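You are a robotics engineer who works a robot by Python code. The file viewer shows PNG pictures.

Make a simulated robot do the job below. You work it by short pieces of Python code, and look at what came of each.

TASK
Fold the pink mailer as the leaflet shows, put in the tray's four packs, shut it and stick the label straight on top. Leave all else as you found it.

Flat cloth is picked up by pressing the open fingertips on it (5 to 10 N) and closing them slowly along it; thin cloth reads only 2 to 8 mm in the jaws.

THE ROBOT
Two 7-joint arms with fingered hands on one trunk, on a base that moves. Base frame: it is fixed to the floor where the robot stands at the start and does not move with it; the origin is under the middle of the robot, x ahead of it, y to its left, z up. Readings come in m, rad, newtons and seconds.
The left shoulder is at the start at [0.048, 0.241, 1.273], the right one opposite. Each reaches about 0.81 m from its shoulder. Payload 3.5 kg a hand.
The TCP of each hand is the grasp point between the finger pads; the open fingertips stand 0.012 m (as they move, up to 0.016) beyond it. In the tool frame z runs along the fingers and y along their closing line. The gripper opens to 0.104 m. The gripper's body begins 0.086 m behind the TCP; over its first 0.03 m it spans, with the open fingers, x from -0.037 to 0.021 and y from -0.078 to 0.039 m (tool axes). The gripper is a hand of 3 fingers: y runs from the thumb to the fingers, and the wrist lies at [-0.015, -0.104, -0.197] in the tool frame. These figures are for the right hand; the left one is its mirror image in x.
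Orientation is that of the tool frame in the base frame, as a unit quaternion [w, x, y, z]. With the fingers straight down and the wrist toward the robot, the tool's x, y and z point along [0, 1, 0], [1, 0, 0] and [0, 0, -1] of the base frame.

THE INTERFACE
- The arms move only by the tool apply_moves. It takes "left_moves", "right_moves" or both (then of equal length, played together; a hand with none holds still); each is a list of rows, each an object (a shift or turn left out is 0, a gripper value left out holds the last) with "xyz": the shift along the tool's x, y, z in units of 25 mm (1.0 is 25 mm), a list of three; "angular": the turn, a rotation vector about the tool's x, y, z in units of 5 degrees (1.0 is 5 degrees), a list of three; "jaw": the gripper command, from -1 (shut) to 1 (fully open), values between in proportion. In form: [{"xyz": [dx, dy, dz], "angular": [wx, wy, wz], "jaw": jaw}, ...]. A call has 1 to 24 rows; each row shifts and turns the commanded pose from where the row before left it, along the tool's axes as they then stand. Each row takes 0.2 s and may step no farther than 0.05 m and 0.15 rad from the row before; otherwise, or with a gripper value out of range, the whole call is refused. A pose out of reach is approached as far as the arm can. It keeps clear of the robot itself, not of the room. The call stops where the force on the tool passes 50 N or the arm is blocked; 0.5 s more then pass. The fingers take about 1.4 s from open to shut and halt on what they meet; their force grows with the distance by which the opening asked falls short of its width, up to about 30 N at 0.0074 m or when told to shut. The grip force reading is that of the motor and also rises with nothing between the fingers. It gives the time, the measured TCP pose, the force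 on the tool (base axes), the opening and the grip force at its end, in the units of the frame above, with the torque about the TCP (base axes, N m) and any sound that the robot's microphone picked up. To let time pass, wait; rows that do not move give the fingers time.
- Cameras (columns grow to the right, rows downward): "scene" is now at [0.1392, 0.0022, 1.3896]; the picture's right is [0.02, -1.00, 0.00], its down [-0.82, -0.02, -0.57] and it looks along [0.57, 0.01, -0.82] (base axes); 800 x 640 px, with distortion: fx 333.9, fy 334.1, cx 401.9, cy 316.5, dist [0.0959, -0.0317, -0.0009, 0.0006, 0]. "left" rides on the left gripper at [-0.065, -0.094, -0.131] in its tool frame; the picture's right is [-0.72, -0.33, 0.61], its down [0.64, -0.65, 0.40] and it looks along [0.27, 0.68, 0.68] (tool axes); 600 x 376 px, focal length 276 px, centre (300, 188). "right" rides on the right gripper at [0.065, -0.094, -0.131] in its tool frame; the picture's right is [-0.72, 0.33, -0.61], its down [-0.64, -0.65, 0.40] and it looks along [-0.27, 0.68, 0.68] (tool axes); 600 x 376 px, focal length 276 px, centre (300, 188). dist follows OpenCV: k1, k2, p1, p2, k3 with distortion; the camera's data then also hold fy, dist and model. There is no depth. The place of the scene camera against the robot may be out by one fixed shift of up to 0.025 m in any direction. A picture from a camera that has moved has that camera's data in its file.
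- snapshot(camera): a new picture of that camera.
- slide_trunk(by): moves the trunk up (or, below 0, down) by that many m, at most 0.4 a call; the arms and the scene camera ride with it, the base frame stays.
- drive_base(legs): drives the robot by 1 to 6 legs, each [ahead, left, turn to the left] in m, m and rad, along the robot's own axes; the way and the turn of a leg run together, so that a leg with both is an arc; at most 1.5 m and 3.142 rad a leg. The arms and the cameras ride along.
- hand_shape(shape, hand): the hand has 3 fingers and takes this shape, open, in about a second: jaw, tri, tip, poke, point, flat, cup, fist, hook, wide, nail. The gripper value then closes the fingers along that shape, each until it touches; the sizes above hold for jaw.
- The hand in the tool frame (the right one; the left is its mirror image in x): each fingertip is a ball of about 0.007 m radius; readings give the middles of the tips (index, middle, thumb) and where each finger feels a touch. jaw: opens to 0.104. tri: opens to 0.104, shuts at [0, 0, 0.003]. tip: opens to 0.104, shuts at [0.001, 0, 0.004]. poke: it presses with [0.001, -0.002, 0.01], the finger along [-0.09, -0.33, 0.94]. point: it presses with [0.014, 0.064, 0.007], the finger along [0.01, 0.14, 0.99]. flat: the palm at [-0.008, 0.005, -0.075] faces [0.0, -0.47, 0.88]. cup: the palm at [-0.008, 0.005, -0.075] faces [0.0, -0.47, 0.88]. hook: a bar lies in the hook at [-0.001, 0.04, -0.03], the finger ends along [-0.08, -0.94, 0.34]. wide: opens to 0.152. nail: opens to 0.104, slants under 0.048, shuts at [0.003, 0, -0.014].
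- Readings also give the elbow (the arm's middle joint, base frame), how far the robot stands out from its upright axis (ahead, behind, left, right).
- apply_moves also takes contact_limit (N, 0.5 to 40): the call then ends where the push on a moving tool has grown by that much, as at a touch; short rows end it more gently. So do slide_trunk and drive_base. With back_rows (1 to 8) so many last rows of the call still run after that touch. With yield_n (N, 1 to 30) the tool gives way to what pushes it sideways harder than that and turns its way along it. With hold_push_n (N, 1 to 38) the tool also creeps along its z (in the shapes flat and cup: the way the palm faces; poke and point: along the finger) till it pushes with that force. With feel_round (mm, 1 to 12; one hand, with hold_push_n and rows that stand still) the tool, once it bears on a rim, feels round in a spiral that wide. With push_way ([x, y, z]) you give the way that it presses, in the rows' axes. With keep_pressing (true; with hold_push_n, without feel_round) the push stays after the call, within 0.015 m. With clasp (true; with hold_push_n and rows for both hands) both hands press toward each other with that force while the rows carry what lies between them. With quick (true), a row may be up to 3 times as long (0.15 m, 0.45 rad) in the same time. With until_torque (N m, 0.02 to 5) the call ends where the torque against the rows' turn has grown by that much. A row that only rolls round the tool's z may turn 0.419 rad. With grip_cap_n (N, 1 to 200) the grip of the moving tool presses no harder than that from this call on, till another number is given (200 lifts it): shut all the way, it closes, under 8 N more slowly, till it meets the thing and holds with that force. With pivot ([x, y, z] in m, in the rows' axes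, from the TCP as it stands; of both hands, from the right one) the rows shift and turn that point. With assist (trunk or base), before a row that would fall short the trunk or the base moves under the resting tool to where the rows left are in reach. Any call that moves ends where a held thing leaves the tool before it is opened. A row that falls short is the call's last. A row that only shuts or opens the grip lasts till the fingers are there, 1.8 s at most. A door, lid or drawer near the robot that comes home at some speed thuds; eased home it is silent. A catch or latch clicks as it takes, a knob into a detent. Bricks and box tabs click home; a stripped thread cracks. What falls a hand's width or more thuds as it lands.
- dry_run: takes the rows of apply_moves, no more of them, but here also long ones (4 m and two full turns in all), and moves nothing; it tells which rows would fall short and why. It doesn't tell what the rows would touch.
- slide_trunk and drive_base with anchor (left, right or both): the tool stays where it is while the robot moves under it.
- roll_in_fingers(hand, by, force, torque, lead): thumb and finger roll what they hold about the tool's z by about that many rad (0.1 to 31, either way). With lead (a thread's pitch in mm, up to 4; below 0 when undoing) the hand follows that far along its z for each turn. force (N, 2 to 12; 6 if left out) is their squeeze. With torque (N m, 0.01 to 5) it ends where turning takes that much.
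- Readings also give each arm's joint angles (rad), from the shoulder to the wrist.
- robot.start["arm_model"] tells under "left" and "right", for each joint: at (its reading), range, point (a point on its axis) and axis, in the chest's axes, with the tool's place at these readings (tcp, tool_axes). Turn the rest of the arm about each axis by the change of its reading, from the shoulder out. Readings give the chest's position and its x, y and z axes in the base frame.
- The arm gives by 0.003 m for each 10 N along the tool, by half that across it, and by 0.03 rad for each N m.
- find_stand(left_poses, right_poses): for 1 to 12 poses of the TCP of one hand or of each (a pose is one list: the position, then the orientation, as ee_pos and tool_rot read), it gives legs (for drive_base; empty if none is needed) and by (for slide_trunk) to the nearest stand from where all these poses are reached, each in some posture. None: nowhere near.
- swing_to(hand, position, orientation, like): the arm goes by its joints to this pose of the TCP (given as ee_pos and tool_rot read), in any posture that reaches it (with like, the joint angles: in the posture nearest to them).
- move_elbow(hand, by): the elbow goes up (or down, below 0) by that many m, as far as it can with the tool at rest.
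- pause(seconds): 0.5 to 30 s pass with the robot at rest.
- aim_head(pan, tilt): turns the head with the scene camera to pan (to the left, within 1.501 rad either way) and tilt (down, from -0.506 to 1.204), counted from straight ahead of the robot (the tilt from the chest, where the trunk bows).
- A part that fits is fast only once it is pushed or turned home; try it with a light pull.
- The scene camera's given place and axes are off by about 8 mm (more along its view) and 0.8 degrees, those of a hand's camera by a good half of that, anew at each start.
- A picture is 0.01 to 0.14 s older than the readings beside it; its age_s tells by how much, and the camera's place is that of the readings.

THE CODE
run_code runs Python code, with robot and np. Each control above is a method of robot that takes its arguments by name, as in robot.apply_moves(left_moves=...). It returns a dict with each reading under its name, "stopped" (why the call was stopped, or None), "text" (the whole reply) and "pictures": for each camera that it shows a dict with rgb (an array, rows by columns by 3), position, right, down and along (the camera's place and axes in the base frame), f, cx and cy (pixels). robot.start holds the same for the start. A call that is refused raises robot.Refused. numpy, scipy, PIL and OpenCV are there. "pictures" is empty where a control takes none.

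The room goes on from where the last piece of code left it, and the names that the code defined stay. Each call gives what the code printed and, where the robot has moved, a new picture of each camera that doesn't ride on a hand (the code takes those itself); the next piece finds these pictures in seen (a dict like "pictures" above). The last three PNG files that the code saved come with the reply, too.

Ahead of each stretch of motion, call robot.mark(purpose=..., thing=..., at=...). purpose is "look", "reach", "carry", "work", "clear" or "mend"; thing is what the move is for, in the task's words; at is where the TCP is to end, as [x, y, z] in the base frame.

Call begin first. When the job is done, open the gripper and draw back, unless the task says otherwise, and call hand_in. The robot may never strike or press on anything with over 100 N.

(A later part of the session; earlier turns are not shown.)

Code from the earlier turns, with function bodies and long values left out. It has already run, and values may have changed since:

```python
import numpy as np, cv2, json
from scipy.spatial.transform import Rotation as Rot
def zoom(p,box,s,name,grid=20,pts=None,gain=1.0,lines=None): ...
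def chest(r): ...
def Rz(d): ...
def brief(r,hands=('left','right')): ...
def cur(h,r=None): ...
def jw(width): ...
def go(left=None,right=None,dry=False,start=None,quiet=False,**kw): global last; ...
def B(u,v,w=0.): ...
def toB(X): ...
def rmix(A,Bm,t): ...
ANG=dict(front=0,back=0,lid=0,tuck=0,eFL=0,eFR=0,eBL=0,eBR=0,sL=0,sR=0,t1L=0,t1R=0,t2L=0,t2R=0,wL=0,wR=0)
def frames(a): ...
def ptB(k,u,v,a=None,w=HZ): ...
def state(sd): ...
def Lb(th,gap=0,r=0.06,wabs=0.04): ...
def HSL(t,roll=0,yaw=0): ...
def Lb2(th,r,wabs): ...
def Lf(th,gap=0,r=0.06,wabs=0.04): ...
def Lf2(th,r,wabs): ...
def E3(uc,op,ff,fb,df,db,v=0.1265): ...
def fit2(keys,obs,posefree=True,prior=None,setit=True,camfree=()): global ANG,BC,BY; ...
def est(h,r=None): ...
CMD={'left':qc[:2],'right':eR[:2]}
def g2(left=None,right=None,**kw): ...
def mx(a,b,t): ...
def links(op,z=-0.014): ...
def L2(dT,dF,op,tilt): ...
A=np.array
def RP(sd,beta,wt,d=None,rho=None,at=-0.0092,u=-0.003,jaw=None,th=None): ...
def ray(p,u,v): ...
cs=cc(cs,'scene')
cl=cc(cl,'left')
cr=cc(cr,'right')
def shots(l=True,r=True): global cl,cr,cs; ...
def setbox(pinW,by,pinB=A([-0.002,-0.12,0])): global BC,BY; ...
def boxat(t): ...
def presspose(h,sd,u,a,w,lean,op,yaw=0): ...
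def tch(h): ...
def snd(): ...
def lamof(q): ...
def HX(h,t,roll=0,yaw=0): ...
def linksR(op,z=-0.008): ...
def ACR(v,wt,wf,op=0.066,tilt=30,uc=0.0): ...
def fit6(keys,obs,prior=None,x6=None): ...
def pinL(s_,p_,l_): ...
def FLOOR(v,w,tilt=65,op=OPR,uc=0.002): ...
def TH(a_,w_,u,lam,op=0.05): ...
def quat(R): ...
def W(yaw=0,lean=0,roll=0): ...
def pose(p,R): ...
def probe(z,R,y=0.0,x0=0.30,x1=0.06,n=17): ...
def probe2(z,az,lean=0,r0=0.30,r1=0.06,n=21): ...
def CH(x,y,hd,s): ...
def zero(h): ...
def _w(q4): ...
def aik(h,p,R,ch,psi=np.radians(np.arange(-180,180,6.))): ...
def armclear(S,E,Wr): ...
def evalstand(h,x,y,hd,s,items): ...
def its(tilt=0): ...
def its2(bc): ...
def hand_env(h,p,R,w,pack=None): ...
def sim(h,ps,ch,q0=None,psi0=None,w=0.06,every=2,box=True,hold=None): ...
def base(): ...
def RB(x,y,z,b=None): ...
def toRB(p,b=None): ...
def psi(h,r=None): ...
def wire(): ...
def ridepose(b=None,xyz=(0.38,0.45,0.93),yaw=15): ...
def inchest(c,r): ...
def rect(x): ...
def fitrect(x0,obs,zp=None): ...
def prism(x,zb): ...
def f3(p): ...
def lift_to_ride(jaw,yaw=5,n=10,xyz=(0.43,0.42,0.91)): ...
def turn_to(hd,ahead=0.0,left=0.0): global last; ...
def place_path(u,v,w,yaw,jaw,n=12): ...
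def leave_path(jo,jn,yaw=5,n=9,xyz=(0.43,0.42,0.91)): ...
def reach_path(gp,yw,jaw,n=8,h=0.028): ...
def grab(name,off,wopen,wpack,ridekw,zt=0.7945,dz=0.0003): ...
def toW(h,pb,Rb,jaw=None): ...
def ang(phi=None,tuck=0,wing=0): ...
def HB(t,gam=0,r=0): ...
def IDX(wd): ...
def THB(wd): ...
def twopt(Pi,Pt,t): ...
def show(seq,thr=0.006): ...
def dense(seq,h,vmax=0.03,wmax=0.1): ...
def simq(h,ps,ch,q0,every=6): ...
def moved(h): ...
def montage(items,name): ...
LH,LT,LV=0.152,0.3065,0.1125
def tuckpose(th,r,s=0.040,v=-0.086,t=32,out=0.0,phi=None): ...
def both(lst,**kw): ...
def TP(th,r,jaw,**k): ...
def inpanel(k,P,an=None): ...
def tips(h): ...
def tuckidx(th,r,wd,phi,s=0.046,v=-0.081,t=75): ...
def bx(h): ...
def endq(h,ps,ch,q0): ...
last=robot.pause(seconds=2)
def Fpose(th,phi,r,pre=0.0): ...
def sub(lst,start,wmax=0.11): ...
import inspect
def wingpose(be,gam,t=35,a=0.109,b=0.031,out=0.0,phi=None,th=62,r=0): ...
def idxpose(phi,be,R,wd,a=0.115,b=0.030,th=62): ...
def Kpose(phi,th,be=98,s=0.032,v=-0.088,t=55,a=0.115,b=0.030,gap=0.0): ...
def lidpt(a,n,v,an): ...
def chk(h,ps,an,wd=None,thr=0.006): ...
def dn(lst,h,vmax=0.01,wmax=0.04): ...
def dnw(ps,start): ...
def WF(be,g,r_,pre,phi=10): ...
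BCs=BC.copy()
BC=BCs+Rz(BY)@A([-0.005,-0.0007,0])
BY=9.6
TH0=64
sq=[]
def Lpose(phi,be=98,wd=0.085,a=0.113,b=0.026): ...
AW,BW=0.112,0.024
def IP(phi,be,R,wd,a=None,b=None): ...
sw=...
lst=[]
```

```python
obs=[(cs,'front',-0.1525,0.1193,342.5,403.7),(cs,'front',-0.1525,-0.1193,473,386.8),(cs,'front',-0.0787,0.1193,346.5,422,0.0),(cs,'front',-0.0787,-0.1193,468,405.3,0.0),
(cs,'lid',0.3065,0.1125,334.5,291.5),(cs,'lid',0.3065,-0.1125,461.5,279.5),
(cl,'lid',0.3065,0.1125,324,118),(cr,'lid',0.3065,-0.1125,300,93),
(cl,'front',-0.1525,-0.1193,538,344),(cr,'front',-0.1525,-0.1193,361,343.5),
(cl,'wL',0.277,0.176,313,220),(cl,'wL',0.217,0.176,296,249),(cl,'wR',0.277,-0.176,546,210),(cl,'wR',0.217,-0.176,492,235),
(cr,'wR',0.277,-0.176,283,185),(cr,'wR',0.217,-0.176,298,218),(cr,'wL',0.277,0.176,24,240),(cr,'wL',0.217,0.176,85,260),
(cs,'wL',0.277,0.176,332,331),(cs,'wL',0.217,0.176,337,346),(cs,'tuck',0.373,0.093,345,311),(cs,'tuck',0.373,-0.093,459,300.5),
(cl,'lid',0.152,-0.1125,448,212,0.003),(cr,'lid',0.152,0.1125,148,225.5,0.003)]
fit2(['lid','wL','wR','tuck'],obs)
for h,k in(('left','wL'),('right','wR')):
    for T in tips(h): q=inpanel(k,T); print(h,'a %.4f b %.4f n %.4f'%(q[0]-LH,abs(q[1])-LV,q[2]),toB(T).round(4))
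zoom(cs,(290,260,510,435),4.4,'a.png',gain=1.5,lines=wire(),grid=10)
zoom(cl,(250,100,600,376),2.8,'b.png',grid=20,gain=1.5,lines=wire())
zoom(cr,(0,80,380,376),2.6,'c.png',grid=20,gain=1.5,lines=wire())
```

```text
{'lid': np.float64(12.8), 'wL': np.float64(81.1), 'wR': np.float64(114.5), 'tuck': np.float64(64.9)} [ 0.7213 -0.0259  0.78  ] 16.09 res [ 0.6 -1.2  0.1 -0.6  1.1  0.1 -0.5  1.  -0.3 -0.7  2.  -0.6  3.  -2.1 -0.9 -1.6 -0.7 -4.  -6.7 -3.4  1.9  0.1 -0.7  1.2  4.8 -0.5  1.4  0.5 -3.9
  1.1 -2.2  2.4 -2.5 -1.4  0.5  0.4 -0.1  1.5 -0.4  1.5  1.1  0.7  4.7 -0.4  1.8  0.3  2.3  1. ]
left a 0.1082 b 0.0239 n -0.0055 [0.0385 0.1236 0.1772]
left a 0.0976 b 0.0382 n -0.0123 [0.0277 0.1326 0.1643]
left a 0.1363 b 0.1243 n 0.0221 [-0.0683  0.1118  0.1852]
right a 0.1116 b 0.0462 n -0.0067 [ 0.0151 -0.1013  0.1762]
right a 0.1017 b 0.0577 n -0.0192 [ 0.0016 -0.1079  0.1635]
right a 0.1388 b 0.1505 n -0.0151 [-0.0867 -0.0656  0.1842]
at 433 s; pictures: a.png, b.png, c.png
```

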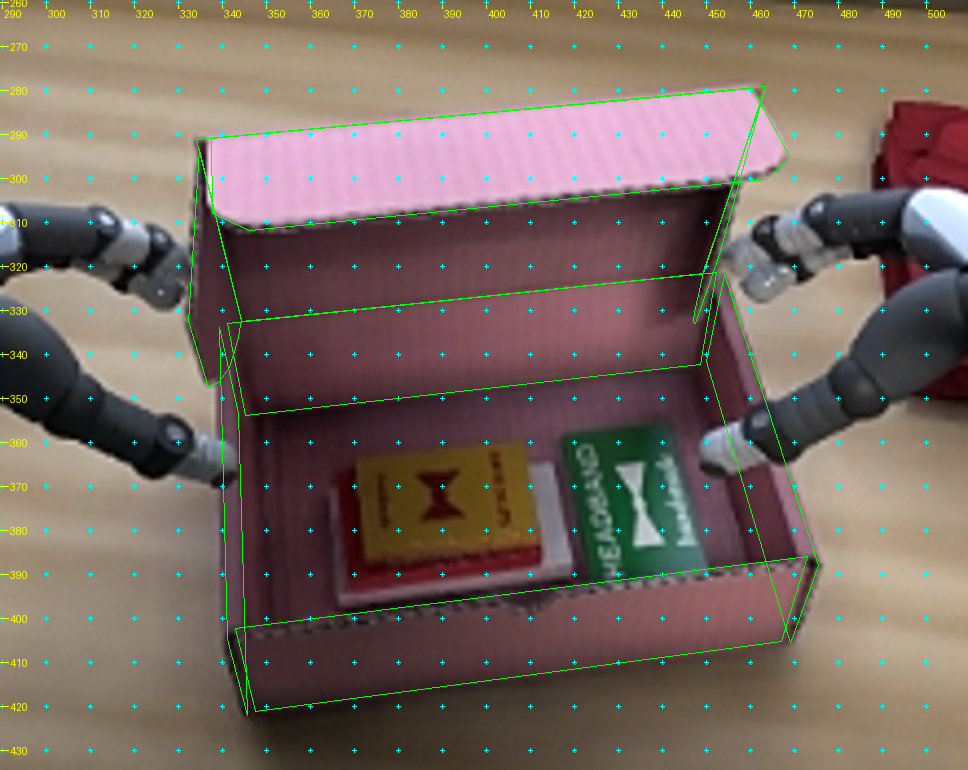

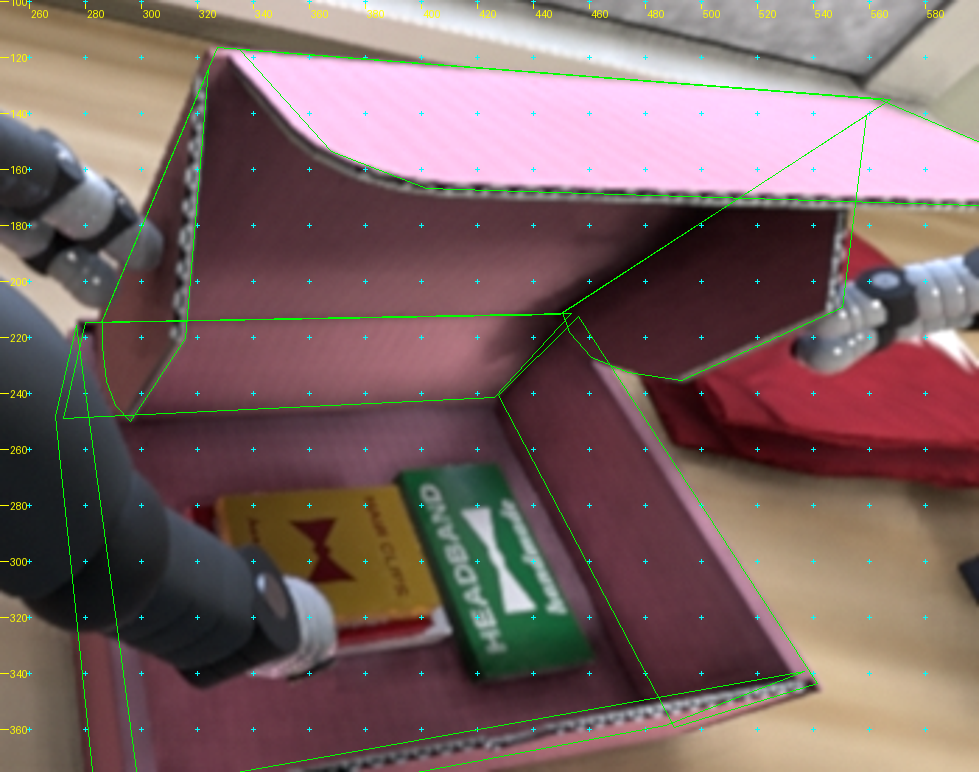

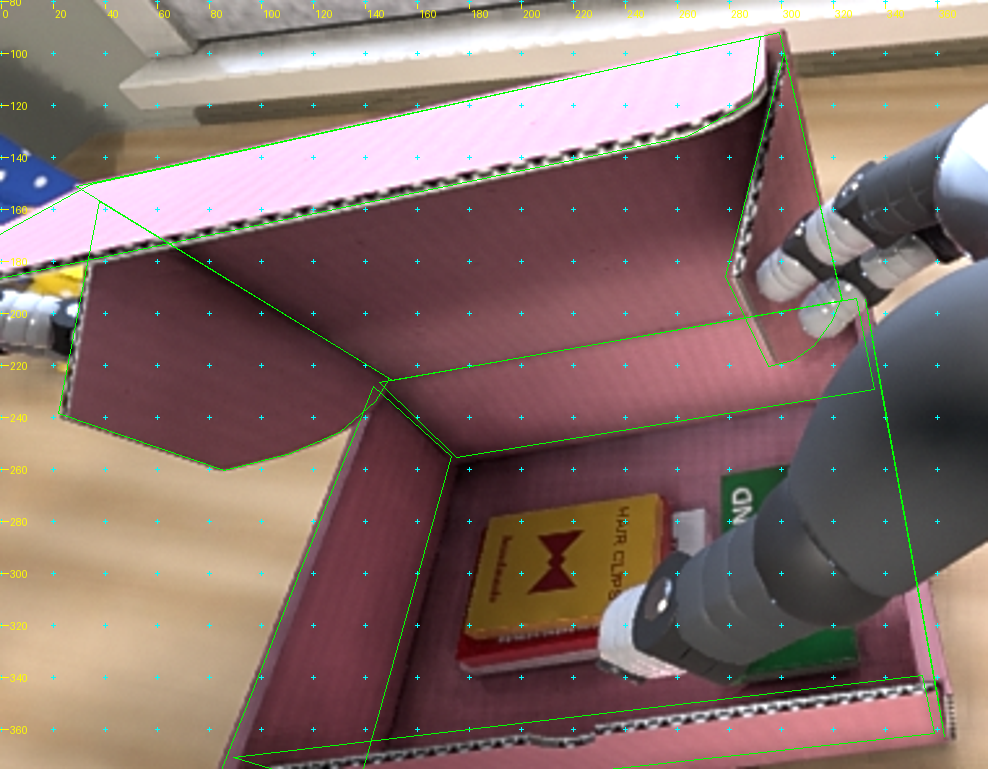

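```python
def MID(w): return A([-0.011,0.007+w/2,0.004])
def twop(Pi,Pt,z0,F=None):
    F=F or IDX
    d=Pi-Pt; L=np.linalg.norm(d); dx=F(0)[0]; wd=np.sqrt(L**2-dx**2)-0.015
    e=F(wd)-THB(wd); e/=np.linalg.norm(e); d=d/L
    def fr(a,b): b=b-(b@a)*a; b/=np.linalg.norm(b); return np.c_[a,b,np.cross(a,b)]
    R=fr(d,A(z0,float) if False else np.array(z0,float))@fr(e,A([0,0,1.])).T
    return Pi-R@F(wd),R,wd
def Tpose(phi,th,be,a,b,g,s=0.015,v=-0.094,gap=0.0,F=None,dz=-0.3):
    an=ang(phi,th,be); Pi=ptB('wR',LH+a,-(LV+b),an,-0.0062); Pt=ptB('tuck',LT+s,v,an,-0.007-gap)
    p,R,wd=twop(Pi,Pt,[np.sin(np.radians(g)),np.cos(np.radians(g)),dz],F); return p,R,wd,an
for h in('left','right'):
    pb,Rb=bx(h); print(h,pb.round(4),Rb.T.round(2).tolist())
for g in(0,15,30):
    sq=[]
    for f in(11,25,40,55):
        p,R,wd,an=Tpose(f,72,100,0.111,0.042,g); sq.append(('g%d f%d'%(g,f),p,R,wd,an)); 
    show(sq)
    for x in sq: print('   ',x[0],'y',x[2][:,1].round(2),'z',x[2][:,2].round(2))
    for h in('left','right'):
        print(h); simq(h,dn([bx(h)]+[x[1:3] for x in sq],h),chest(last),last[h+'_joint angles'],12)
```

```text
left [-0.0181 -0.124   0.1817] [[0.19, 0.62, 0.76], [0.98, -0.15, -0.12], [0.04, 0.77, -0.64]]
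right [-0.0422 -0.0878  0.1817] [[0.32, 0.56, 0.76], [0.92, -0.37, -0.12], [0.21, 0.74, -0.64]]
g0 f11    [ 0.025 -0.107  0.209] w0.052 tuck:t0_[0] wR:i0_[0] | t0-t0 174
g0 f25    [-0.005 -0.107  0.191] w0.052 tuck:t0_[0] wR:i0_[0] | t0-t0 174
g0 f40    [-0.032 -0.107  0.165] w0.052 tuck:t0_[0] wR:i0_[0] | t0-t0 174
g0 f55    [-0.051 -0.107  0.133] w0.052 tuck:t0_[0] wR:i0_[0] | t0-t0 174
    g0 f11 y [-0.38 -0.29 -0.88] z [-0.01  0.95 -0.31]
    g0 f25 y [-0.15 -0.3  -0.94] z [-0.    0.95 -0.3 ]
    g0 f40 y [ 0.1  -0.3  -0.95] z [ 0.    0.95 -0.3 ]
    g0 f55 y [ 0.34 -0.31 -0.89] z [ 0.02  0.95 -0.32]
left
0 [-0.02  0.12  0.18] d0.34 psi61 [ 0.45  0.82 -0.79  2.09  0.47 -0.79  1.67] j0.02 el [0.3  0.37 1.07] arm685 
12 [-0.01  0.12  0.19] d0.36 psi61 [ 0.66  0.78 -0.85  2.01  0.78 -1.07  1.94] j0.03 el [0.35 0.37 1.09] arm676 
24 [0.   0.12 0.2 ] d0.40 psi61 [ 0.84  0.72 -0.89  1.83  1.11 -1.25  2.16] j0.03 el [0.38 0.36 1.11] arm681 
36 [0.02 0.11 0.2 ] d0.45 psi61 [ 0.96  0.65 -0.93  1.59  1.43 -1.37  2.35] j0.03 el [0.41 0.34 1.12] arm697 
48 [0.01 0.11 0.2 ] d0.47 psi61 [ 0.98  0.62 -0.94  1.46  1.62 -1.41  2.49] j0.05 el [0.42 0.34 1.13] arm710 
60 [-0.03  0.11  0.16] d0.40 psi61 [ 0.67  0.75 -0.86  1.85  1.23 -1.13  2.37] j0.04 el [0.35 0.36 1.09] arm686 
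66 [-0.05  0.11  0.13] d0.38 psi61 [ 0.52  0.77 -0.85  1.93  1.   -0.98  2.29] j0.04 el [0.32 0.36 1.07] arm679 
min clearance 0.413
right
0 [-0.04 -0.09  0.18] d0.34 psi61 [ 0.48  0.81 -0.82  2.08  0.46 -0.8   1.68] j0.02 el [ 0.45 -0.51  1.07] arm144 
12 [-0.02 -0.09  0.19] d0.38 psi61 [ 0.73  0.75 -0.87  1.94  0.87 -1.11  1.85] j0.03 el [ 0.5  -0.49  1.1 ] arm123 
24 [-0.  -0.1  0.2] d0.44 psi61 [ 0.94  0.66 -0.92  1.65  1.24 -1.33  1.98] j0.03 el [ 0.54 -0.46  1.12] arm110 
36 [ 0.01 -0.1   0.2 ] d0.51 psi61 [ 1.11  0.53 -0.98  1.23  1.56 -1.53  2.06] j0.04 el [ 0.58 -0.42  1.15] arm119 
48 [-0.   -0.11  0.19] d0.51 psi61 [ 1.04  0.57 -0.96  1.24  1.64 -1.51  2.06] j0.06 el [ 0.56 -0.43  1.13] arm108 
60 [-0.04 -0.11  0.15] d0.44 psi61 [ 0.71  0.73 -0.83  1.62  1.4  -1.18  1.85] j0.03 el [ 0.5  -0.48  1.09] arm97 
63 [-0.05 -0.11  0.13] d0.43 psi61 [ 0.62  0.74 -0.8   1.67  1.34 -1.09  1.77] j0.03 el [ 0.48 -0.49  1.08] arm100 
min clearance 0.095
g15 f11   [ 0.024 -0.106  0.209] w0.052 tuck:t0_[0] wR:m0_[-3] | t0-t0 174
g15 f25   [-0.006 -0.106  0.191] w0.052 tuck:t0_[0] wR:m0_[-2] | t0-t0 174
g15 f40   [-0.033 -0.106  0.165] w0.052 tuck:t0_[0] wR:m0_[-1] | t0-t0 174
g15 f55   [-0.052 -0.107  0.132] w0.052 tuck:t0_[0] wR:i0_[0] | t0-t0 174
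    g15 f11 y [-0.38 -0.27 -0.89] z [ 0.22  0.9  -0.37]
    g15 f25 y [-0.15 -0.28 -0.95] z [ 0.25  0.92 -0.31]
    g15 f40 y [ 0.1  -0.28 -0.95] z [ 0.24  0.94 -0.25]
    g15 f55 y [ 0.34 -0.29 -0.9 ] z [ 0.22  0.95 -0.23]
left
0 [-0.02  0.12  0.18] d0.34 psi61 [ 0.45  0.82 -0.79  2.09  0.47 -0.79  1.67] j0.02 el [0.3  0.37 1.07] arm685 
12 [-0.01  0.12  0.19] d0.35 psi61 [ 0.62  0.79 -0.85  2.05  0.67 -1.05  2.03] j0.03 el [0.34 0.37 1.09] arm673 
24 [0.   0.11 0.2 ] d0.38 psi61 [ 0.77  0.74 -0.89  1.94  0.94 -1.21  2.34] j0.02 el [0.37 0.36 1.1 ] arm671 
36 [0.01 0.11 0.2 ] d0.41 psi61 [ 0.88  0.69 -0.91  1.78  1.22 -1.3   2.62] j0.02 el [0.4  0.35 1.11] arm679 
48 [0.02 0.11 0.21] d0.43 psi61 [ 0.93  0.67 -0.92  1.66  1.43 -1.31  2.84] j0.05 el [0.41 0.35 1.12] arm692 
60 [-0.03  0.11  0.16] d0.36 psi61 [ 0.57  0.78 -0.85  2.    0.98 -1.01  2.71] j0.04 el [0.33 0.36 1.08] arm676 
67 [-0.05  0.11  0.13] d0.36 psi61 [ 0.39  0.79 -0.85  2.02  0.72 -0.82  2.59] j0.04 el [0.29 0.36 1.06] arm674 
min clearance 0.413
right
0 [-0.04 -0.09  0.18] d0.34 psi61 [ 0.48  0.81 -0.82  2.08  0.46 -0.8   1.68] j0.02 el [ 0.45 -0.51  1.07] arm144 
12 [-0.02 -0.09  0.19] d0.37 psi61 [ 0.69  0.77 -0.87  1.99  0.77 -1.08  1.94] j0.03 el [ 0.49 -0.49  1.09] arm127 
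24 [-0.01 -0.1   0.2 ] d0.41 psi61 [ 0.87  0.7  -0.9   1.79  1.1  -1.26  2.16] j0.03 el [ 0.53 -0.47  1.11] arm113 
36 [ 0.01 -0.1   0.2 ] d0.46 psi61 [ 1.01  0.62 -0.94  1.51  1.41 -1.4   2.34] j0.03 el [ 0.55 -0.45  1.13] arm109 
48 [ 0.   -0.11  0.2 ] d0.47 psi61 [ 0.95  0.66 -0.91  1.49  1.52 -1.35  2.4 ] j0.05 el [ 0.54 -0.46  1.12] arm103 
60 [-0.04 -0.11  0.15] d0.41 psi61 [ 0.57  0.78 -0.76  1.77  1.29 -1.    2.09] j0.03 el [ 0.47 -0.5   1.08] arm106 
64 [-0.05 -0.11  0.13] d0.41 psi61 [ 0.46  0.78 -0.73  1.78  1.24 -0.88  1.94] j0.04 el [ 0.45 -0.51  1.07] arm109 
min clearance 0.1
g30 f11   [ 0.024 -0.105  0.208] w0.052 tuck:t0_[0] wR:m0_[-6] | t0-t0 174
g30 f25   [-0.007 -0.105  0.191] w0.052 tuck:t0_[0] wR:m0_[-6] | t0-t0 174
g30 f40   [-0.033 -0.106  0.164] w0.052 tuck:t0_[0] wR:m0_[-5] | t0-t0 174
g30 f55   [-0.052 -0.106  0.132] w0.052 tuck:t0_[0] wR:m0_[-3] | t0-t0 174
    g30 f11 y [-0.37 -0.25 -0.89] z [ 0.44  0.8  -0.41]
    g30 f25 y [-0.15 -0.25 -0.96] z [ 0.48  0.83 -0.29]
    g30 f40 y [ 0.1  -0.26 -0.96] z [ 0.46  0.87 -0.19]
    g30 f55 y [ 0.34 -0.27 -0.9 ] z [ 0.4   0.91 -0.12]
left
0 [-0.02  0.12  0.18] d0.34 psi61 [ 0.45  0.82 -0.79  2.09  0.47 -0.79  1.67] j0.02 el [0.3  0.37 1.07] arm685 
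12 [-0.01  0.12  0.19] d0.34 psi43 [ 0.37  0.59 -0.54  2.08  0.54 -1.17  1.86] j0.03 el [0.31 0.32 1.03] arm668 
24 [0.   0.11 0.2 ] d0.36 psi25 [ 0.37  0.33 -0.35  2.03  0.53 -1.52  2.08] j0.03 el [0.33 0.25 1.  ] arm658 
36 [0.01 0.11 0.2 ] d0.38 psi7 [ 0.42  0.07 -0.16  1.94  0.46 -1.81  2.3 ] j0.02 el [0.36 0.18 1.  ] arm657 
48 [0.02 0.1  0.21] d0.40 psi2 [ 0.52 -0.02 -0.08  1.82  0.53 -1.95  2.69] j0.06 el [0.39 0.17 1.01] arm659 
60 [-0.03  0.11  0.17] d0.34 psi2 [ 0.08  0.01 -0.11  2.1   0.45 -1.49  2.3 ] j0.05 el [0.26 0.15 0.97] arm656 
68 [-0.05  0.11  0.13] d0.35 psi2 [-0.12  0.03 -0.1   2.06  0.51 -1.13  1.93] j0.05 el [0.2  0.15 0.97] arm660 
min clearance 0.413
right
0 [-0.04 -0.09  0.18] d0.34 psi61 [ 0.48  0.81 -0.82  2.08  0.46 -0.8   1.68] j0.02 el [ 0.45 -0.51  1.07] arm144 
12 [-0.02 -0.09  0.19] d0.36 psi61 [ 0.64  0.77 -0.87  2.03  0.66 -1.04  2.04] j0.03 el [ 0.48 -0.5   1.09] arm132 
24 [-0.01 -0.1   0.2 ] d0.38 psi61 [ 0.79  0.73 -0.9   1.91  0.92 -1.21  2.35] j0.02 el [ 0.51 -0.48  1.1 ] arm120 
36 [ 0.01 -0.1   0.2 ] d0.42 psi61 [ 0.92  0.68 -0.92  1.72  1.19 -1.31  2.62] j0.02 el [ 0.54 -0.46  1.12] arm111 
48 [ 0.01 -0.11  0.2 ] d0.43 psi61 [ 0.88  0.7  -0.89  1.69  1.32 -1.25  2.76] j0.04 el [ 0.53 -0.47  1.12] arm109 
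60 [-0.04 -0.11  0.15] d0.39 psi61 [ 0.45  0.8  -0.74  1.9   1.06 -0.85  2.43] j0.04 el [ 0.45 -0.51  1.07] arm122 
65 [-0.05 -0.11  0.13] d0.39 psi61 [ 0.32  0.79 -0.7   1.87  1.05 -0.67  2.18] j0.06 el [ 0.42 -0.51  1.06] arm124 
min clearance 0.109
at 433 s; pictures: none, as the robot has not moved
```

```python
def toL(an,P):
    M=frames(an)['lid']; return M[:3,:3].T@(P-M[:3,3])
def frL(an,q):
    M=frames(an)['lid']; return M[:3,:3]@q+M[:3,3]
an0=dict(ANG); PHI0=ANG['lid']+ANG['back']-90; print(PHI0)
PI={}; ROLL={}
for h,g,s_ in(('left',12,0.018),('right',0,0.018)):
    pb,Rb=bx(h); PI[h]=pb+Rb@IDX(0.085)
    Pt=ptB('tuck',LT+s_,-0.096,an0,-0.007-0.001)
    p,R,wd=twop(PI[h],Pt,[np.sin(np.radians(g)),np.cos(np.radians(g)),-0.3])
    tot=np.linalg.norm(Rot.from_matrix(Rb.T@R).as_rotvec()); print(h,PI[h].round(4),'wd',round(wd,4),'turn',round(tot,2),R.T.round(2).tolist())
    n=17; wts=np.ones(n); wts[0]=0.5; wts[-3:]=[0.8,0.6,0.3]; ks=np.cumsum(wts)/wts.sum()
    rows=[]; wprev=0.085
    for i,k in enumerate(ks):
        Rk=rmix(Rb,R,k)
        # keep the thumb outside the tuck's edge while it passes the tip
        bump=np.sin(np.pi*min(1,k/0.92))**2*(14 if h=='left' else 10)
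        ax=np.cross(Rk[:,1],A([0,1.,0])); ax/=np.linalg.norm(ax); Rk=Rot.from_rotvec(ax*np.radians(bump)).as_matrix()@Rk
        m=int(round((0.085-wd)/0.0055)); w=0.085 if i<n-m else 0.085+(wd-0.085)*(i-(n-m)+1)/m
        rows.append((PI[h]-Rk@IDX(w),Rk,jw(w)))
    ROLL[h]=rows
    ps=[toW(h,*x) for x in rows]; chk(h,ps,an0,thr=0.008)
    print('max step',max(np.linalg.norm(Rot.from_matrix(a[1].T@b[1]).as_rotvec()) for a,b in zip(ps[:-1],ps[1:])))
    simq(h,dnw(ps,CMD[h]),chest(last),last[h+'_joint angles'],20)
```

```text
10.922386399757116
left [ 0.0318 -0.1246  0.1779] wd 0.0542 turn 1.59 [[0.97, -0.24, -0.06], [-0.16, -0.4, -0.9], [0.19, 0.88, -0.43]]
left 0 [-0.018  0.123  0.184] wL:i0_[-1]
left 1 [-0.017  0.121  0.188] wL:i0_[-1]
left 2 [-0.016  0.12   0.192] wL:i0_[-1]
left 3 [-0.015  0.121  0.196] wL:i0_[-1]
left 4 [-0.013  0.121  0.201] wL:i0_[-1]
left 5 [-0.01   0.121  0.205] wL:i0_[-1]
left 6 [-0.007  0.12   0.209] wL:i0_[-1]
left 7 [-0.004  0.119  0.213] wL:i0_[-1]
left 8 [0.    0.116 0.216] wL:i0_[-1]
left 9 [0.005 0.113 0.218] wL:m0_[-1]
left 10 [0.01 0.11 0.22] wL:m0_[-2]
left 11 [0.015 0.109 0.219] wL:m0_[-4]
left 12 [0.02  0.108 0.218] wL:m0_[-5]
left 13 [0.025 0.109 0.217] wL:m0_[-6]
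left 14 [0.028 0.11  0.215] wL:m0_[-6]
left 15 [0.03  0.112 0.213] tuck:t0_[5] wL:m0_[-6]
left 16 [0.031 0.113 0.211] tuck:t0_[1] wL:m0+[-6]
max step 0.12981274579670943
0 [-0.02  0.12  0.18] d0.34 psi61 [ 0.46  0.82 -0.79  2.09  0.48 -0.81  1.69] j0.03 el [0.3  0.37 1.08] arm684 
20 [-0.01  0.12  0.21] d0.38 psi61 [ 0.64  0.81 -0.77  1.94  1.09 -0.97  1.88] j0.03 el [0.34 0.37 1.1 ] arm708 
40 [0.02 0.11 0.22] d0.40 psi61 [ 0.89  0.71 -0.9   1.85  1.14 -1.28  2.54] j0.03 el [0.39 0.36 1.12] arm678 
51 [0.03 0.11 0.21] d0.43 psi61 [ 0.97  0.66 -0.93  1.68  1.3  -1.36  2.74] j0.02 el [0.41 0.35 1.13] arm684 
min clearance 0.441
right [ 0.0063 -0.0996  0.1779] wd 0.055 turn 1.93 [[0.86, -0.13, -0.5], [-0.51, -0.05, -0.86], [0.09, 0.99, -0.11]]
right 0 [-0.042 -0.087  0.185] wR:i0_[3]
right 1 [-0.04  -0.086  0.191] wR:i0_[3]
right 2 [-0.038 -0.087  0.197] wR:i0_[3]
right 3 [-0.036 -0.088  0.202] wR:i0_[3]
right 4 [-0.032 -0.089  0.208] wR:i0_[3]
right 5 [-0.028 -0.09   0.213] wR:i0_[3]
right 6 [-0.023 -0.092  0.217] wR:i0_[3]
right 7 [-0.018 -0.092  0.221] wR:i0_[3]
right 8 [-0.012 -0.093  0.224] wR:i0_[3]
right 9 [-0.006 -0.093  0.226] wR:i0_[3]
right 10 [-0.    -0.093  0.227] wR:i0_[3]
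right 11 [ 0.006 -0.093  0.227] wR:i0_[2]
right 12 [ 0.011 -0.094  0.224] wR:i0_[2]
right 13 [ 0.015 -0.096  0.221] wR:i0_[2]
right 14 [ 0.018 -0.098  0.217] wR:i0_[2]
right 15 [ 0.019 -0.1    0.214] tuck:t0_[7] wR:i0_[2]
right 16 [ 0.018 -0.101  0.211] tuck:t0_[1] wR:i0_[2]
max step 0.14108540871523728
0 [-0.04 -0.09  0.18] d0.34 psi61 [ 0.5   0.81 -0.82  2.08  0.49 -0.82  1.69] j0.03 el [ 0.46 -0.51  1.08] arm143 
20 [-0.03 -0.09  0.21] d0.40 psi61 [ 0.77  0.77 -0.82  1.81  1.27 -1.09  1.69] j0.04 el [ 0.51 -0.49  1.11] arm111 
40 [-0.   -0.09  0.23] d0.48 psi61 [ 1.    0.65 -0.92  1.43  1.65 -1.36  1.97] j0.02 el [ 0.55 -0.45  1.13] arm104 
58 [ 0.02 -0.1   0.21] d0.55 psi61 [ 1.13  0.44 -0.99  0.85  1.92 -1.63  2.12] j0.04 el [ 0.58 -0.39  1.15] arm123 
min clearance 0.101
at 433 s; pictures: none, as the robot has not moved
```

```python
for h in('left','right'):
    print(h,last[h+'_gripper_width'],last[h+'_fingertips'],'cmd',toB(CMD[h][0]).round(4),'act',toB(cur(h)[0]).round(4),'rot err',np.degrees(Rot.from_matrix(cur(h)[1]@CMD[h][1].T).as_rotvec()).round(1))
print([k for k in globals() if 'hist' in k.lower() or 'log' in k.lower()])
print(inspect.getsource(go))
r=robot.dry_run(left_moves=[{'xyz':[0,0,0]}]); print(r['text'])
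```

```text
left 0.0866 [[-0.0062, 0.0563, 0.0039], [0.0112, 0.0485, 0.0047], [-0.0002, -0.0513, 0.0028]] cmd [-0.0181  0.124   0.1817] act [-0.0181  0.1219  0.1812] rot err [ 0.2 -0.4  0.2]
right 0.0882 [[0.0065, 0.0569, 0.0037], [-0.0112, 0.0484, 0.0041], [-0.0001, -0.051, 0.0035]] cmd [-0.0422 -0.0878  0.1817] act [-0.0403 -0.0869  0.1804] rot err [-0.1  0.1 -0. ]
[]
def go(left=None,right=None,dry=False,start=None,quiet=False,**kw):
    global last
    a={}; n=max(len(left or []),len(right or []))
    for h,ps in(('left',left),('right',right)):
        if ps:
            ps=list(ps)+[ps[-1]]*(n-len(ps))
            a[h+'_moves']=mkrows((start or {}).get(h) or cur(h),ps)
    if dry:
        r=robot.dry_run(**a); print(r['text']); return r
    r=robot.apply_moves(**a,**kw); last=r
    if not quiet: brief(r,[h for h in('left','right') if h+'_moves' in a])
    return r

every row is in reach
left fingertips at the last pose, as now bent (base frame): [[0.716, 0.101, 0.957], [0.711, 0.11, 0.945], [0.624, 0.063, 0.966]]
at 433 s; pictures: scene
```

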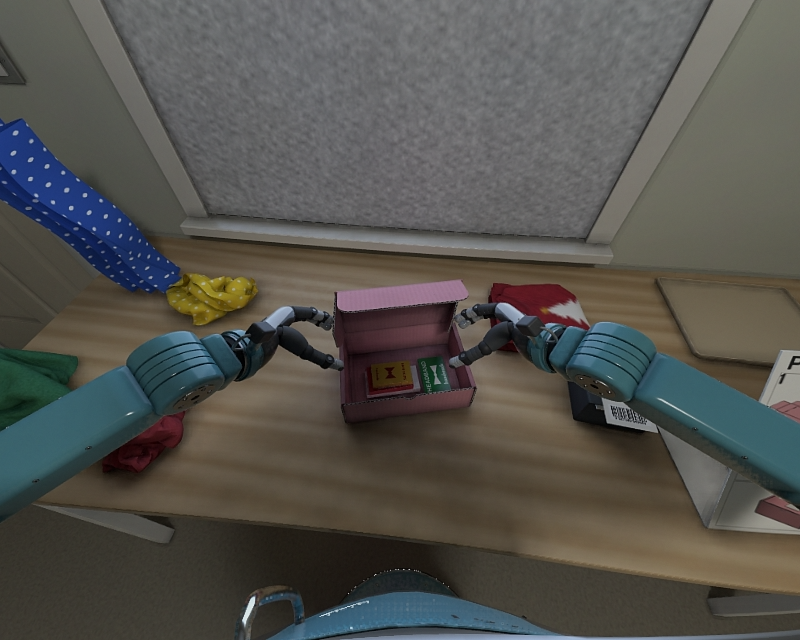

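```python
r=robot.pause(seconds=0.5); last=r; brief(r)
for h in('left','right'): print(h,last[h+'_gripper_width'],last[h+'_fingertips'])
```

```text
t 433.1 stopped: None
left [0.6701 0.0858 0.961 ] [0.33, 0.465, 0.776, -0.271] F [0.8, 2.2, -0.9] M [-0.01, 0.04, 0.09] w 0.0838 gf 0.0 q [0.45, 0.819, -0.791, 2.086, 0.452, -0.792, 1.677]
right [ 0.7059 -0.1216  0.9608] [-0.327, 0.687, 0.588, 0.276] F [0.3, -1.3, 0.2] M [-0.01, -0.02, -0.1] w 0.086 gf 0.0 q [0.478, 0.799, -0.815, 2.068, 0.466, -0.798, 1.669]
  * left_mean force [-0.11, 2.0, -0.44]
  * left_touch [[-0.009, 0.0504, 0.0099], None, None]
  * right_mean force [0.39, -1.48, -0.06]
  * right_touch [[0.0112, 0.0532, 0.0119], None, None]
left 0.0838 [[-0.0046, 0.048, 0.0049], [0.0112, 0.0485, 0.0047], [-0.0002, -0.0513, 0.0028]]
right 0.086 [[0.0061, 0.0484, 0.0041], [-0.0112, 0.0484, 0.0041], [-0.0001, -0.051, 0.0035]]
at 433 s; pictures: scene
```

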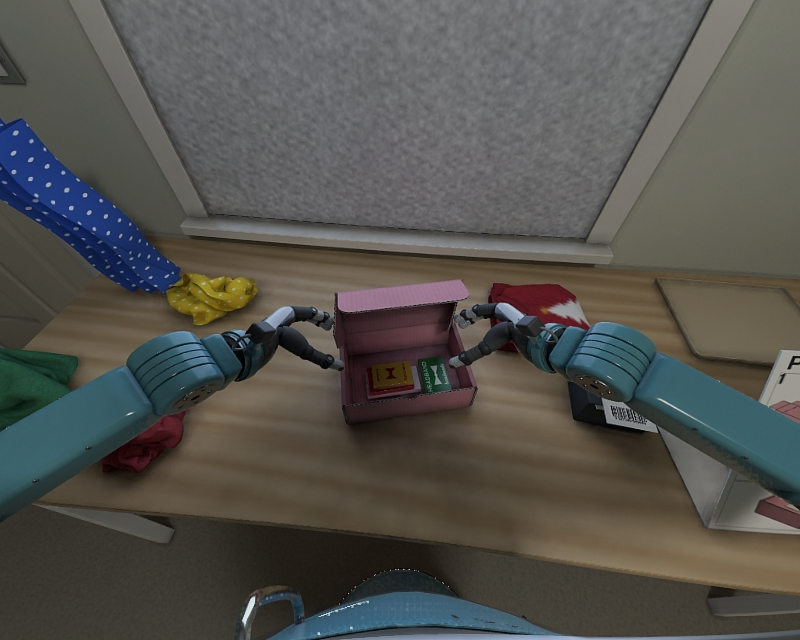

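```python
shots()
for h,k in(('left','wL'),('right','wR')):
    for T in tips(h): q=inpanel(k,T); print(h,'a %.4f b %.4f n %.4f'%(q[0]-LH,abs(q[1])-LV,q[2]),toB(T).round(4))
zoom(cs,(290,260,510,435),4.4,'a.png',gain=1.5,lines=wire(),grid=10)
zoom(cl,(250,100,600,376),2.8,'b.png',grid=20,gain=1.5,lines=wire())
zoom(cr,(0,80,380,376),2.6,'c.png',grid=20,gain=1.5,lines=wire())
```

```text
left a 0.1085 b 0.0322 n -0.0029 [0.03   0.1223 0.1759]
left a 0.0972 b 0.0384 n -0.0121 [0.0275 0.1323 0.164 ]
left a 0.1363 b 0.1242 n 0.0227 [-0.0684  0.1112  0.1852]
right a 0.1139 b 0.0550 n -0.0082 [ 0.0062 -0.0989  0.1768]
right a 0.1020 b 0.0583 n -0.0203 [ 0.0006 -0.1086  0.1636]
right a 0.1396 b 0.1509 n -0.0162 [-0.0876 -0.0665  0.1849]
at 433 s; pictures: a.png, b.png, c.png
```

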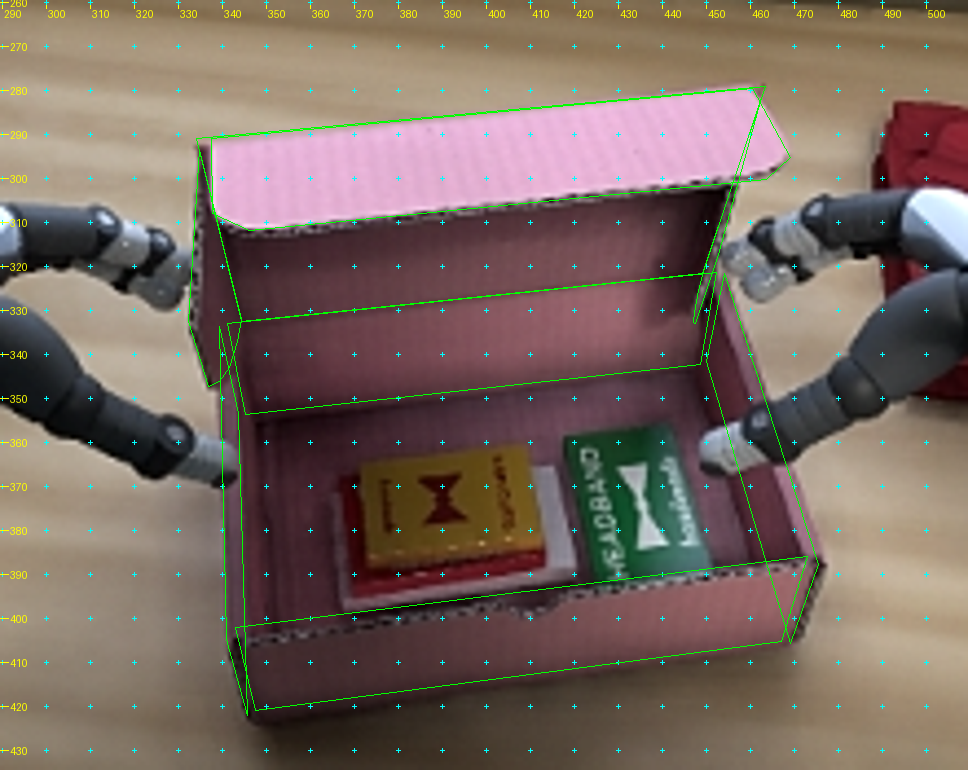

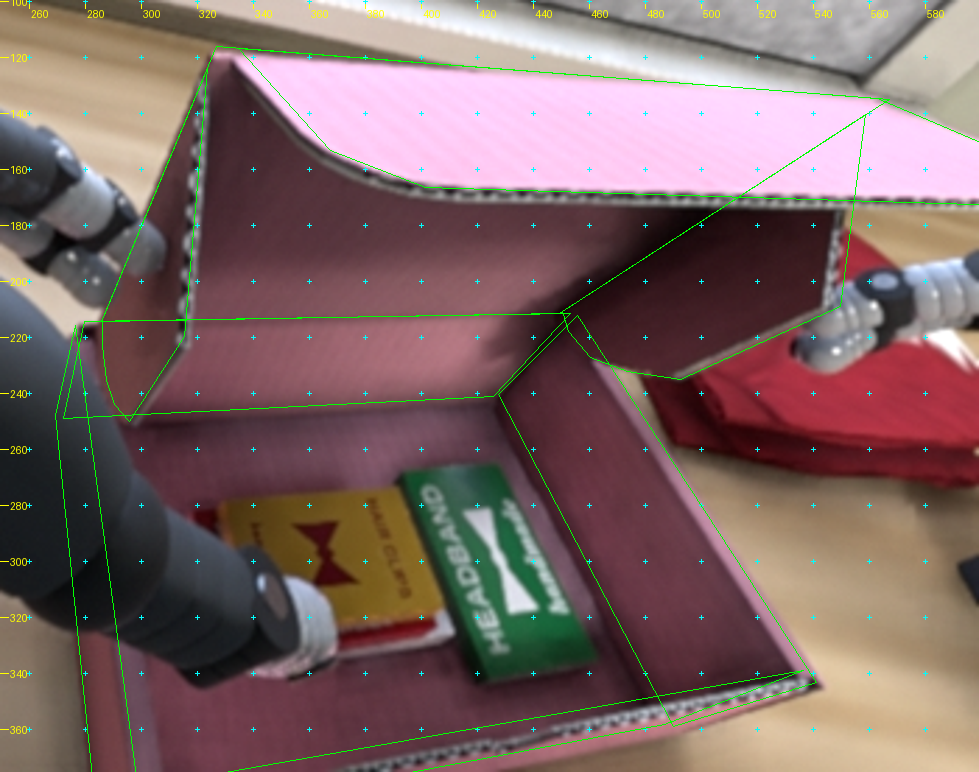

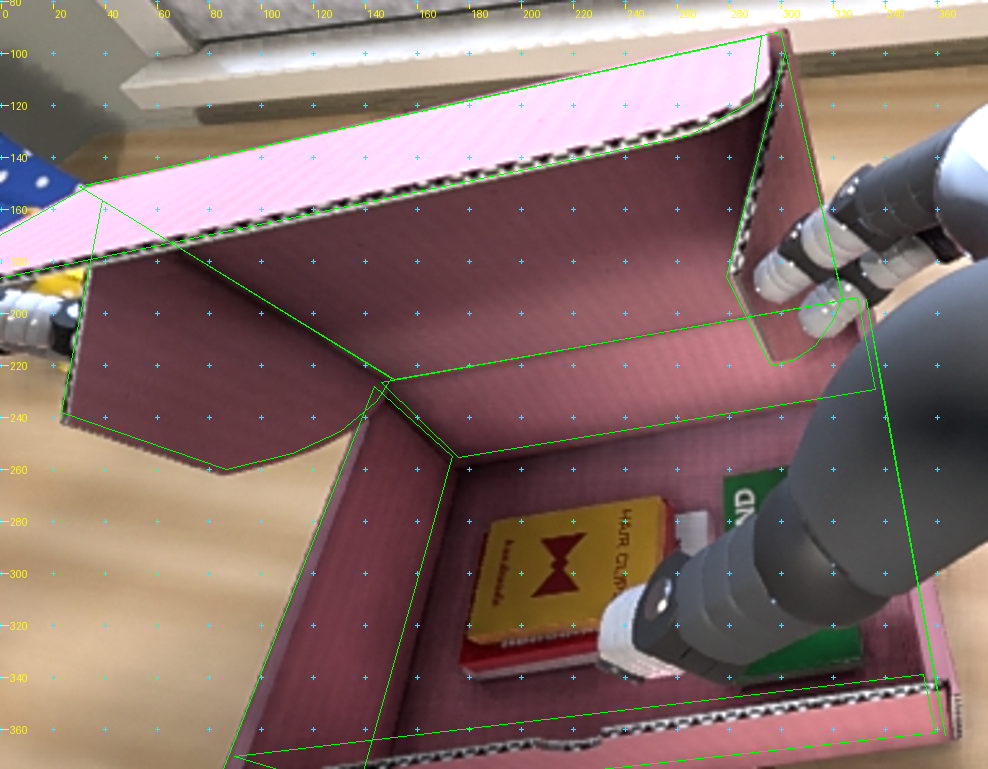

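```python
BC=BC+Rz(BY)@A([-0.0012,-0.0008,0]); BY=16.3; ANG.update(wL=83,wR=115); an0=dict(ANG)
def IDX(w): return A([0.006,0.006+w/2,0.004])
def MID(w): return A([-0.011,0.006+w/2,0.004])
def THB(w): return A([0,-0.0088-w/2,0.003])
TG={'right':A([0.021,-0.1085,0.179]),'left':A([0.035,-0.1205,0.179])}
for h,g,s_ in(('left',10,0.018),('right',4,0.018)):
    pb,Rb=bx(h); P0=pb+Rb@IDX(0.085)
    Pt=ptB('tuck',LT+s_,-0.095,an0,-0.007-0.003)
    p,R,wd=twop(TG[h],Pt,[np.sin(np.radians(g)),np.cos(np.radians(g)),-0.3]); wd=0.054
    print(h,P0.round(4),'mid',(TG[h]+R@(MID(wd)-IDX(wd))).round(4),'thumb',(TG[h]+R@(THB(wd)-IDX(wd))).round(4),Pt.round(4))
    n=17; wts=np.ones(n); wts[0]=0.5; wts[-3:]=[0.8,0.6,0.3]; ks=np.cumsum(wts)/wts.sum()
    rows=[]
    for i,k in enumerate(ks):
        Rk=rmix(Rb,R,k)
        bump=np.sin(np.pi*min(1,k/0.92))**2*(8 if h=='left' else 6)
        ax=np.cross(Rk[:,1],A([0,1.,0])); ax/=np.linalg.norm(ax); Rk=Rot.from_rotvec(ax*np.radians(bump)).as_matrix()@Rk
        m=6; wf=lambda i:0.085 if i<n-m else 0.085+(wd-0.085)*min(1,(i-(n-m)+1)/m)
        Pk=P0+(TG[h]-P0)*min(1,k/0.6)
        rows.append((Pk-Rk@IDX(wf(i)),Rk,jw(wf(i+1))))
    ROLL[h]=rows
    ps=[toW(h,*x) for x in rows]; an1=dict(an0); an1.update(wL=96,wR=105); chk(h,ps[8:],an1,thr=0.008)
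    print('max step',max(np.linalg.norm(Rot.from_matrix(a[1].T@b[1]).as_rotvec()) for a,b in zip(ps[:-1],ps[1:])))
    simq(h,dnw(ps,CMD[h]),chest(last),last[h+'_joint angles'],30)
psl=[toW('left',*x) for x in ROLL['left']]; psr=[toW('right',*x) for x in ROLL['right']]
r=g2(left=psl,right=psr,dry=True)
```

```text
left [ 0.0325 -0.1251  0.178 ] mid [ 0.0184 -0.1171  0.1799] thumb [ 0.0373 -0.095   0.2431] [ 0.0373 -0.095   0.243 ]
left 0 [0.004 0.11  0.215] tuck:t0_[7] wL:i0_[3]
left 1 [0.008 0.108 0.218] tuck:t0_[6] wL:i0_[3]
left 2 [0.012 0.106 0.22 ] wL:i0_[2]
left 3 [0.018 0.106 0.22 ] wL:i0_[2]
left 4 [0.022 0.106 0.219] wL:i0_[2]
left 5 [0.027 0.107 0.217] wL:i0_[2]
left 6 [0.03  0.108 0.215] tuck:t0_[7] wL:m0_[1]
left 7 [0.032 0.11  0.214] tuck:t0_[4] wL:m0_[0]
left 8 [0.032 0.111 0.211] tuck:t0_[2] wL:m0_[1]
max step 0.11492305247819898
0 [-0.02  0.12  0.18] d0.34 psi61 [ 0.46  0.82 -0.79  2.09  0.48 -0.81  1.69] j0.03 el [0.3  0.37 1.08] arm684 
30 [0.01 0.11 0.22] d0.39 psi61 [ 0.82  0.74 -0.88  1.9   1.09 -1.19  2.36] j0.03 el [0.38 0.36 1.11] arm682 
46 [0.03 0.11 0.21] d0.43 psi61 [ 0.95  0.67 -0.92  1.68  1.33 -1.32  2.67] j0.02 el [0.41 0.35 1.12] arm690 
min clearance 0.44
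right [ 0.0062 -0.0984  0.178 ] mid [ 0.005  -0.1059  0.1841] thumb [ 0.0379 -0.0947  0.2445] [ 0.0373 -0.095   0.243 ]
right 0 [-0.003 -0.095  0.22 ] wR:i0_[-2]
right 1 [ 0.002 -0.096  0.223] wR:i0_[-1]
right 2 [ 0.007 -0.096  0.224] wR:i0_[-2]
right 3 [ 0.013 -0.097  0.223] wR:i0_[-2]
right 4 [ 0.017 -0.098  0.222] wR:i0_[-2]
right 5 [ 0.021 -0.1    0.22 ] wR:i0_[-2]
right 6 [ 0.024 -0.102  0.217] wR:i0_[-2]
right 7 [ 0.026 -0.104  0.215] tuck:t0_[6] wR:i0_[-2]
right 8 [ 0.026 -0.105  0.212] tuck:t0_[4] wR:i0_[-2]
max step 0.11838428205105424
0 [-0.04 -0.09  0.18] d0.34 psi61 [ 0.49  0.81 -0.82  2.08  0.48 -0.82  1.69] j0.02 el [ 0.45 -0.51  1.08] arm143 
30 [ 0.01 -0.1   0.22] d0.46 psi61 [ 0.99  0.66 -0.91  1.54  1.47 -1.32  1.99] j0.02 el [ 0.55 -0.46  1.13] arm108 
46 [ 0.03 -0.1   0.21] d0.53 psi61 [ 1.12  0.51 -0.98  1.06  1.75 -1.54  2.12] j0.03 el [ 0.58 -0.41  1.15] arm119 
min clearance 0.107
every row is in reach
left fingertips at the last pose, as now bent (base frame): [[0.716, 0.101, 0.945], [0.701, 0.094, 0.945], [0.732, 0.068, 1.037]]
right fingertips at the last pose, as now bent (base frame): [[0.768, -0.128, 0.943], [0.751, -0.13, 0.947], [0.788, -0.101, 1.036]]
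at 433 s; pictures: scene
```

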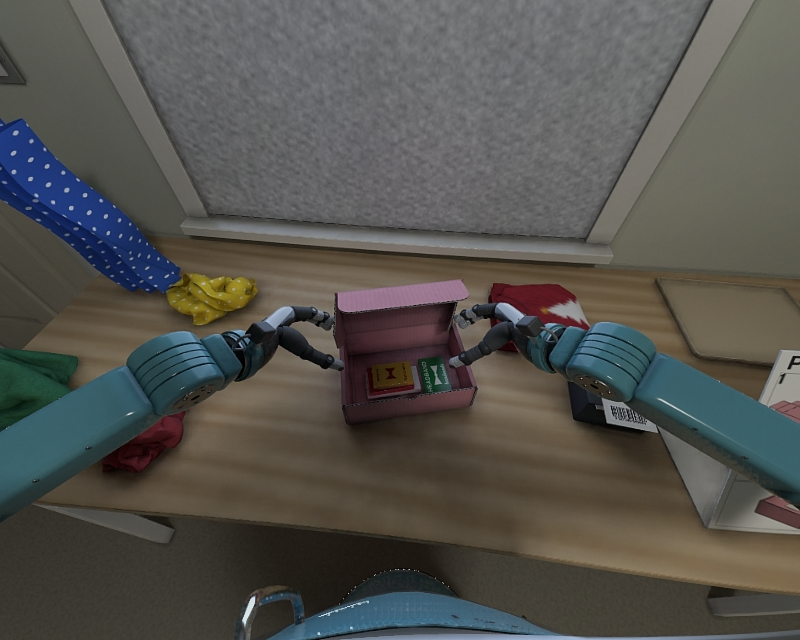

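```python
h='left'; pb,Rb=bx(h); P0=pb+Rb@IDX(0.085); R=ROLL[h][-1][1]; rows=[]
for i,k in enumerate(ks):
    Rk=rmix(Rb,R,k); bump=np.sin(np.pi*min(1,k/0.92))**2*13
    ax=np.cross(Rk[:,1],A([0,1.,0])); ax/=np.linalg.norm(ax); Rk=Rot.from_rotvec(ax*np.radians(bump)).as_matrix()@Rk
    Pk=P0+(TG[h]-P0)*min(1,k/0.6); rows.append((Pk-Rk@IDX(wf(i)),Rk,jw(wf(i+1))))
ROLL[h]=rows; psl=[toW('left',*x) for x in rows]
print(max(np.linalg.norm(Rot.from_matrix(a[1].T@b[1]).as_rotvec()) for a,b in zip(psl[:-1],psl[1:])))
robot.mark(purpose='work',thing="mailer's lid",at=psr[-1][0].tolist())
r=g2(left=psl,right=psr)
shots()
ANG.update(wL=96,wR=105)
for h,k in(('left','wL'),('right','wR')):
    print(last[h+'_fingertips'])
    for T in tips(h)[:2]: q=inpanel(k,T); print(h,'a %.4f b %.4f n %.4f'%(q[0]-LH,abs(q[1])-LV,q[2]),toB(T).round(4))
    q=inpanel('tuck',tips(h)[2]); print('thumb s %.4f v %.4f n %.4f'%(q[0]-LT,q[1],q[2]))
zoom(cs,(290,260,510,435),4.4,'a.png',gain=1.5,lines=wire(),grid=10)
zoom(cl,(0,0,600,376),1.6,'b.png',grid=50,gain=1.3,lines=wire())
zoom(cr,(0,0,600,376),1.6,'c.png',grid=50,gain=1.3,lines=wire())
```

```text
0.12438870885614646
t 437.1 stopped: None
left [0.7203 0.0884 0.9914] [0.114, -0.213, 0.803, -0.545] F [0.3, 0.4, 0.5] M [-0.03, 0.01, -0.01] w 0.0533 gf 0.0 q [0.805, 0.557, -0.681, 1.672, 1.196, -1.475, 2.613]
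right [ 0.7734 -0.1184  0.9896] [-0.595, 0.786, -0.044, -0.161] F [-0.3, 0.1, 0.2] M [0.02, 0.04, 0.03] w 0.0553 gf 0.1 q [1.03, 0.422, -0.737, 1.042, 1.546, -1.656, 2.124]
  * left joints allow a turn about the tool's z of [6.283, -0.873]
  * right joints allow a turn about the tool's z of [0.349, -2.967]
[[-0.0062, 0.033, 0.0033], [0.0113, 0.0344, 0.0041], [-0.0013, -0.0354, 0.0034]]
left a 0.1109 b 0.0245 n -0.0091 [0.035  0.121  0.1794]
left a 0.1135 b 0.0418 n -0.0072 [0.0178 0.1173 0.1786]
thumb s 0.0168 v 0.0950 n -0.0100
[[0.0068, 0.0337, 0.0045], [-0.0108, 0.034, 0.0045], [-0.0001, -0.0355, 0.0029]]
right a 0.1097 b 0.0405 n -0.0023 [ 0.0209 -0.1061  0.1754]
right a 0.1179 b 0.0560 n -0.0038 [ 0.0042 -0.1036  0.1805]
thumb s 0.0178 v -0.0926 n -0.0086
at 437 s; pictures: scene, a.png, b.png, c.png
```

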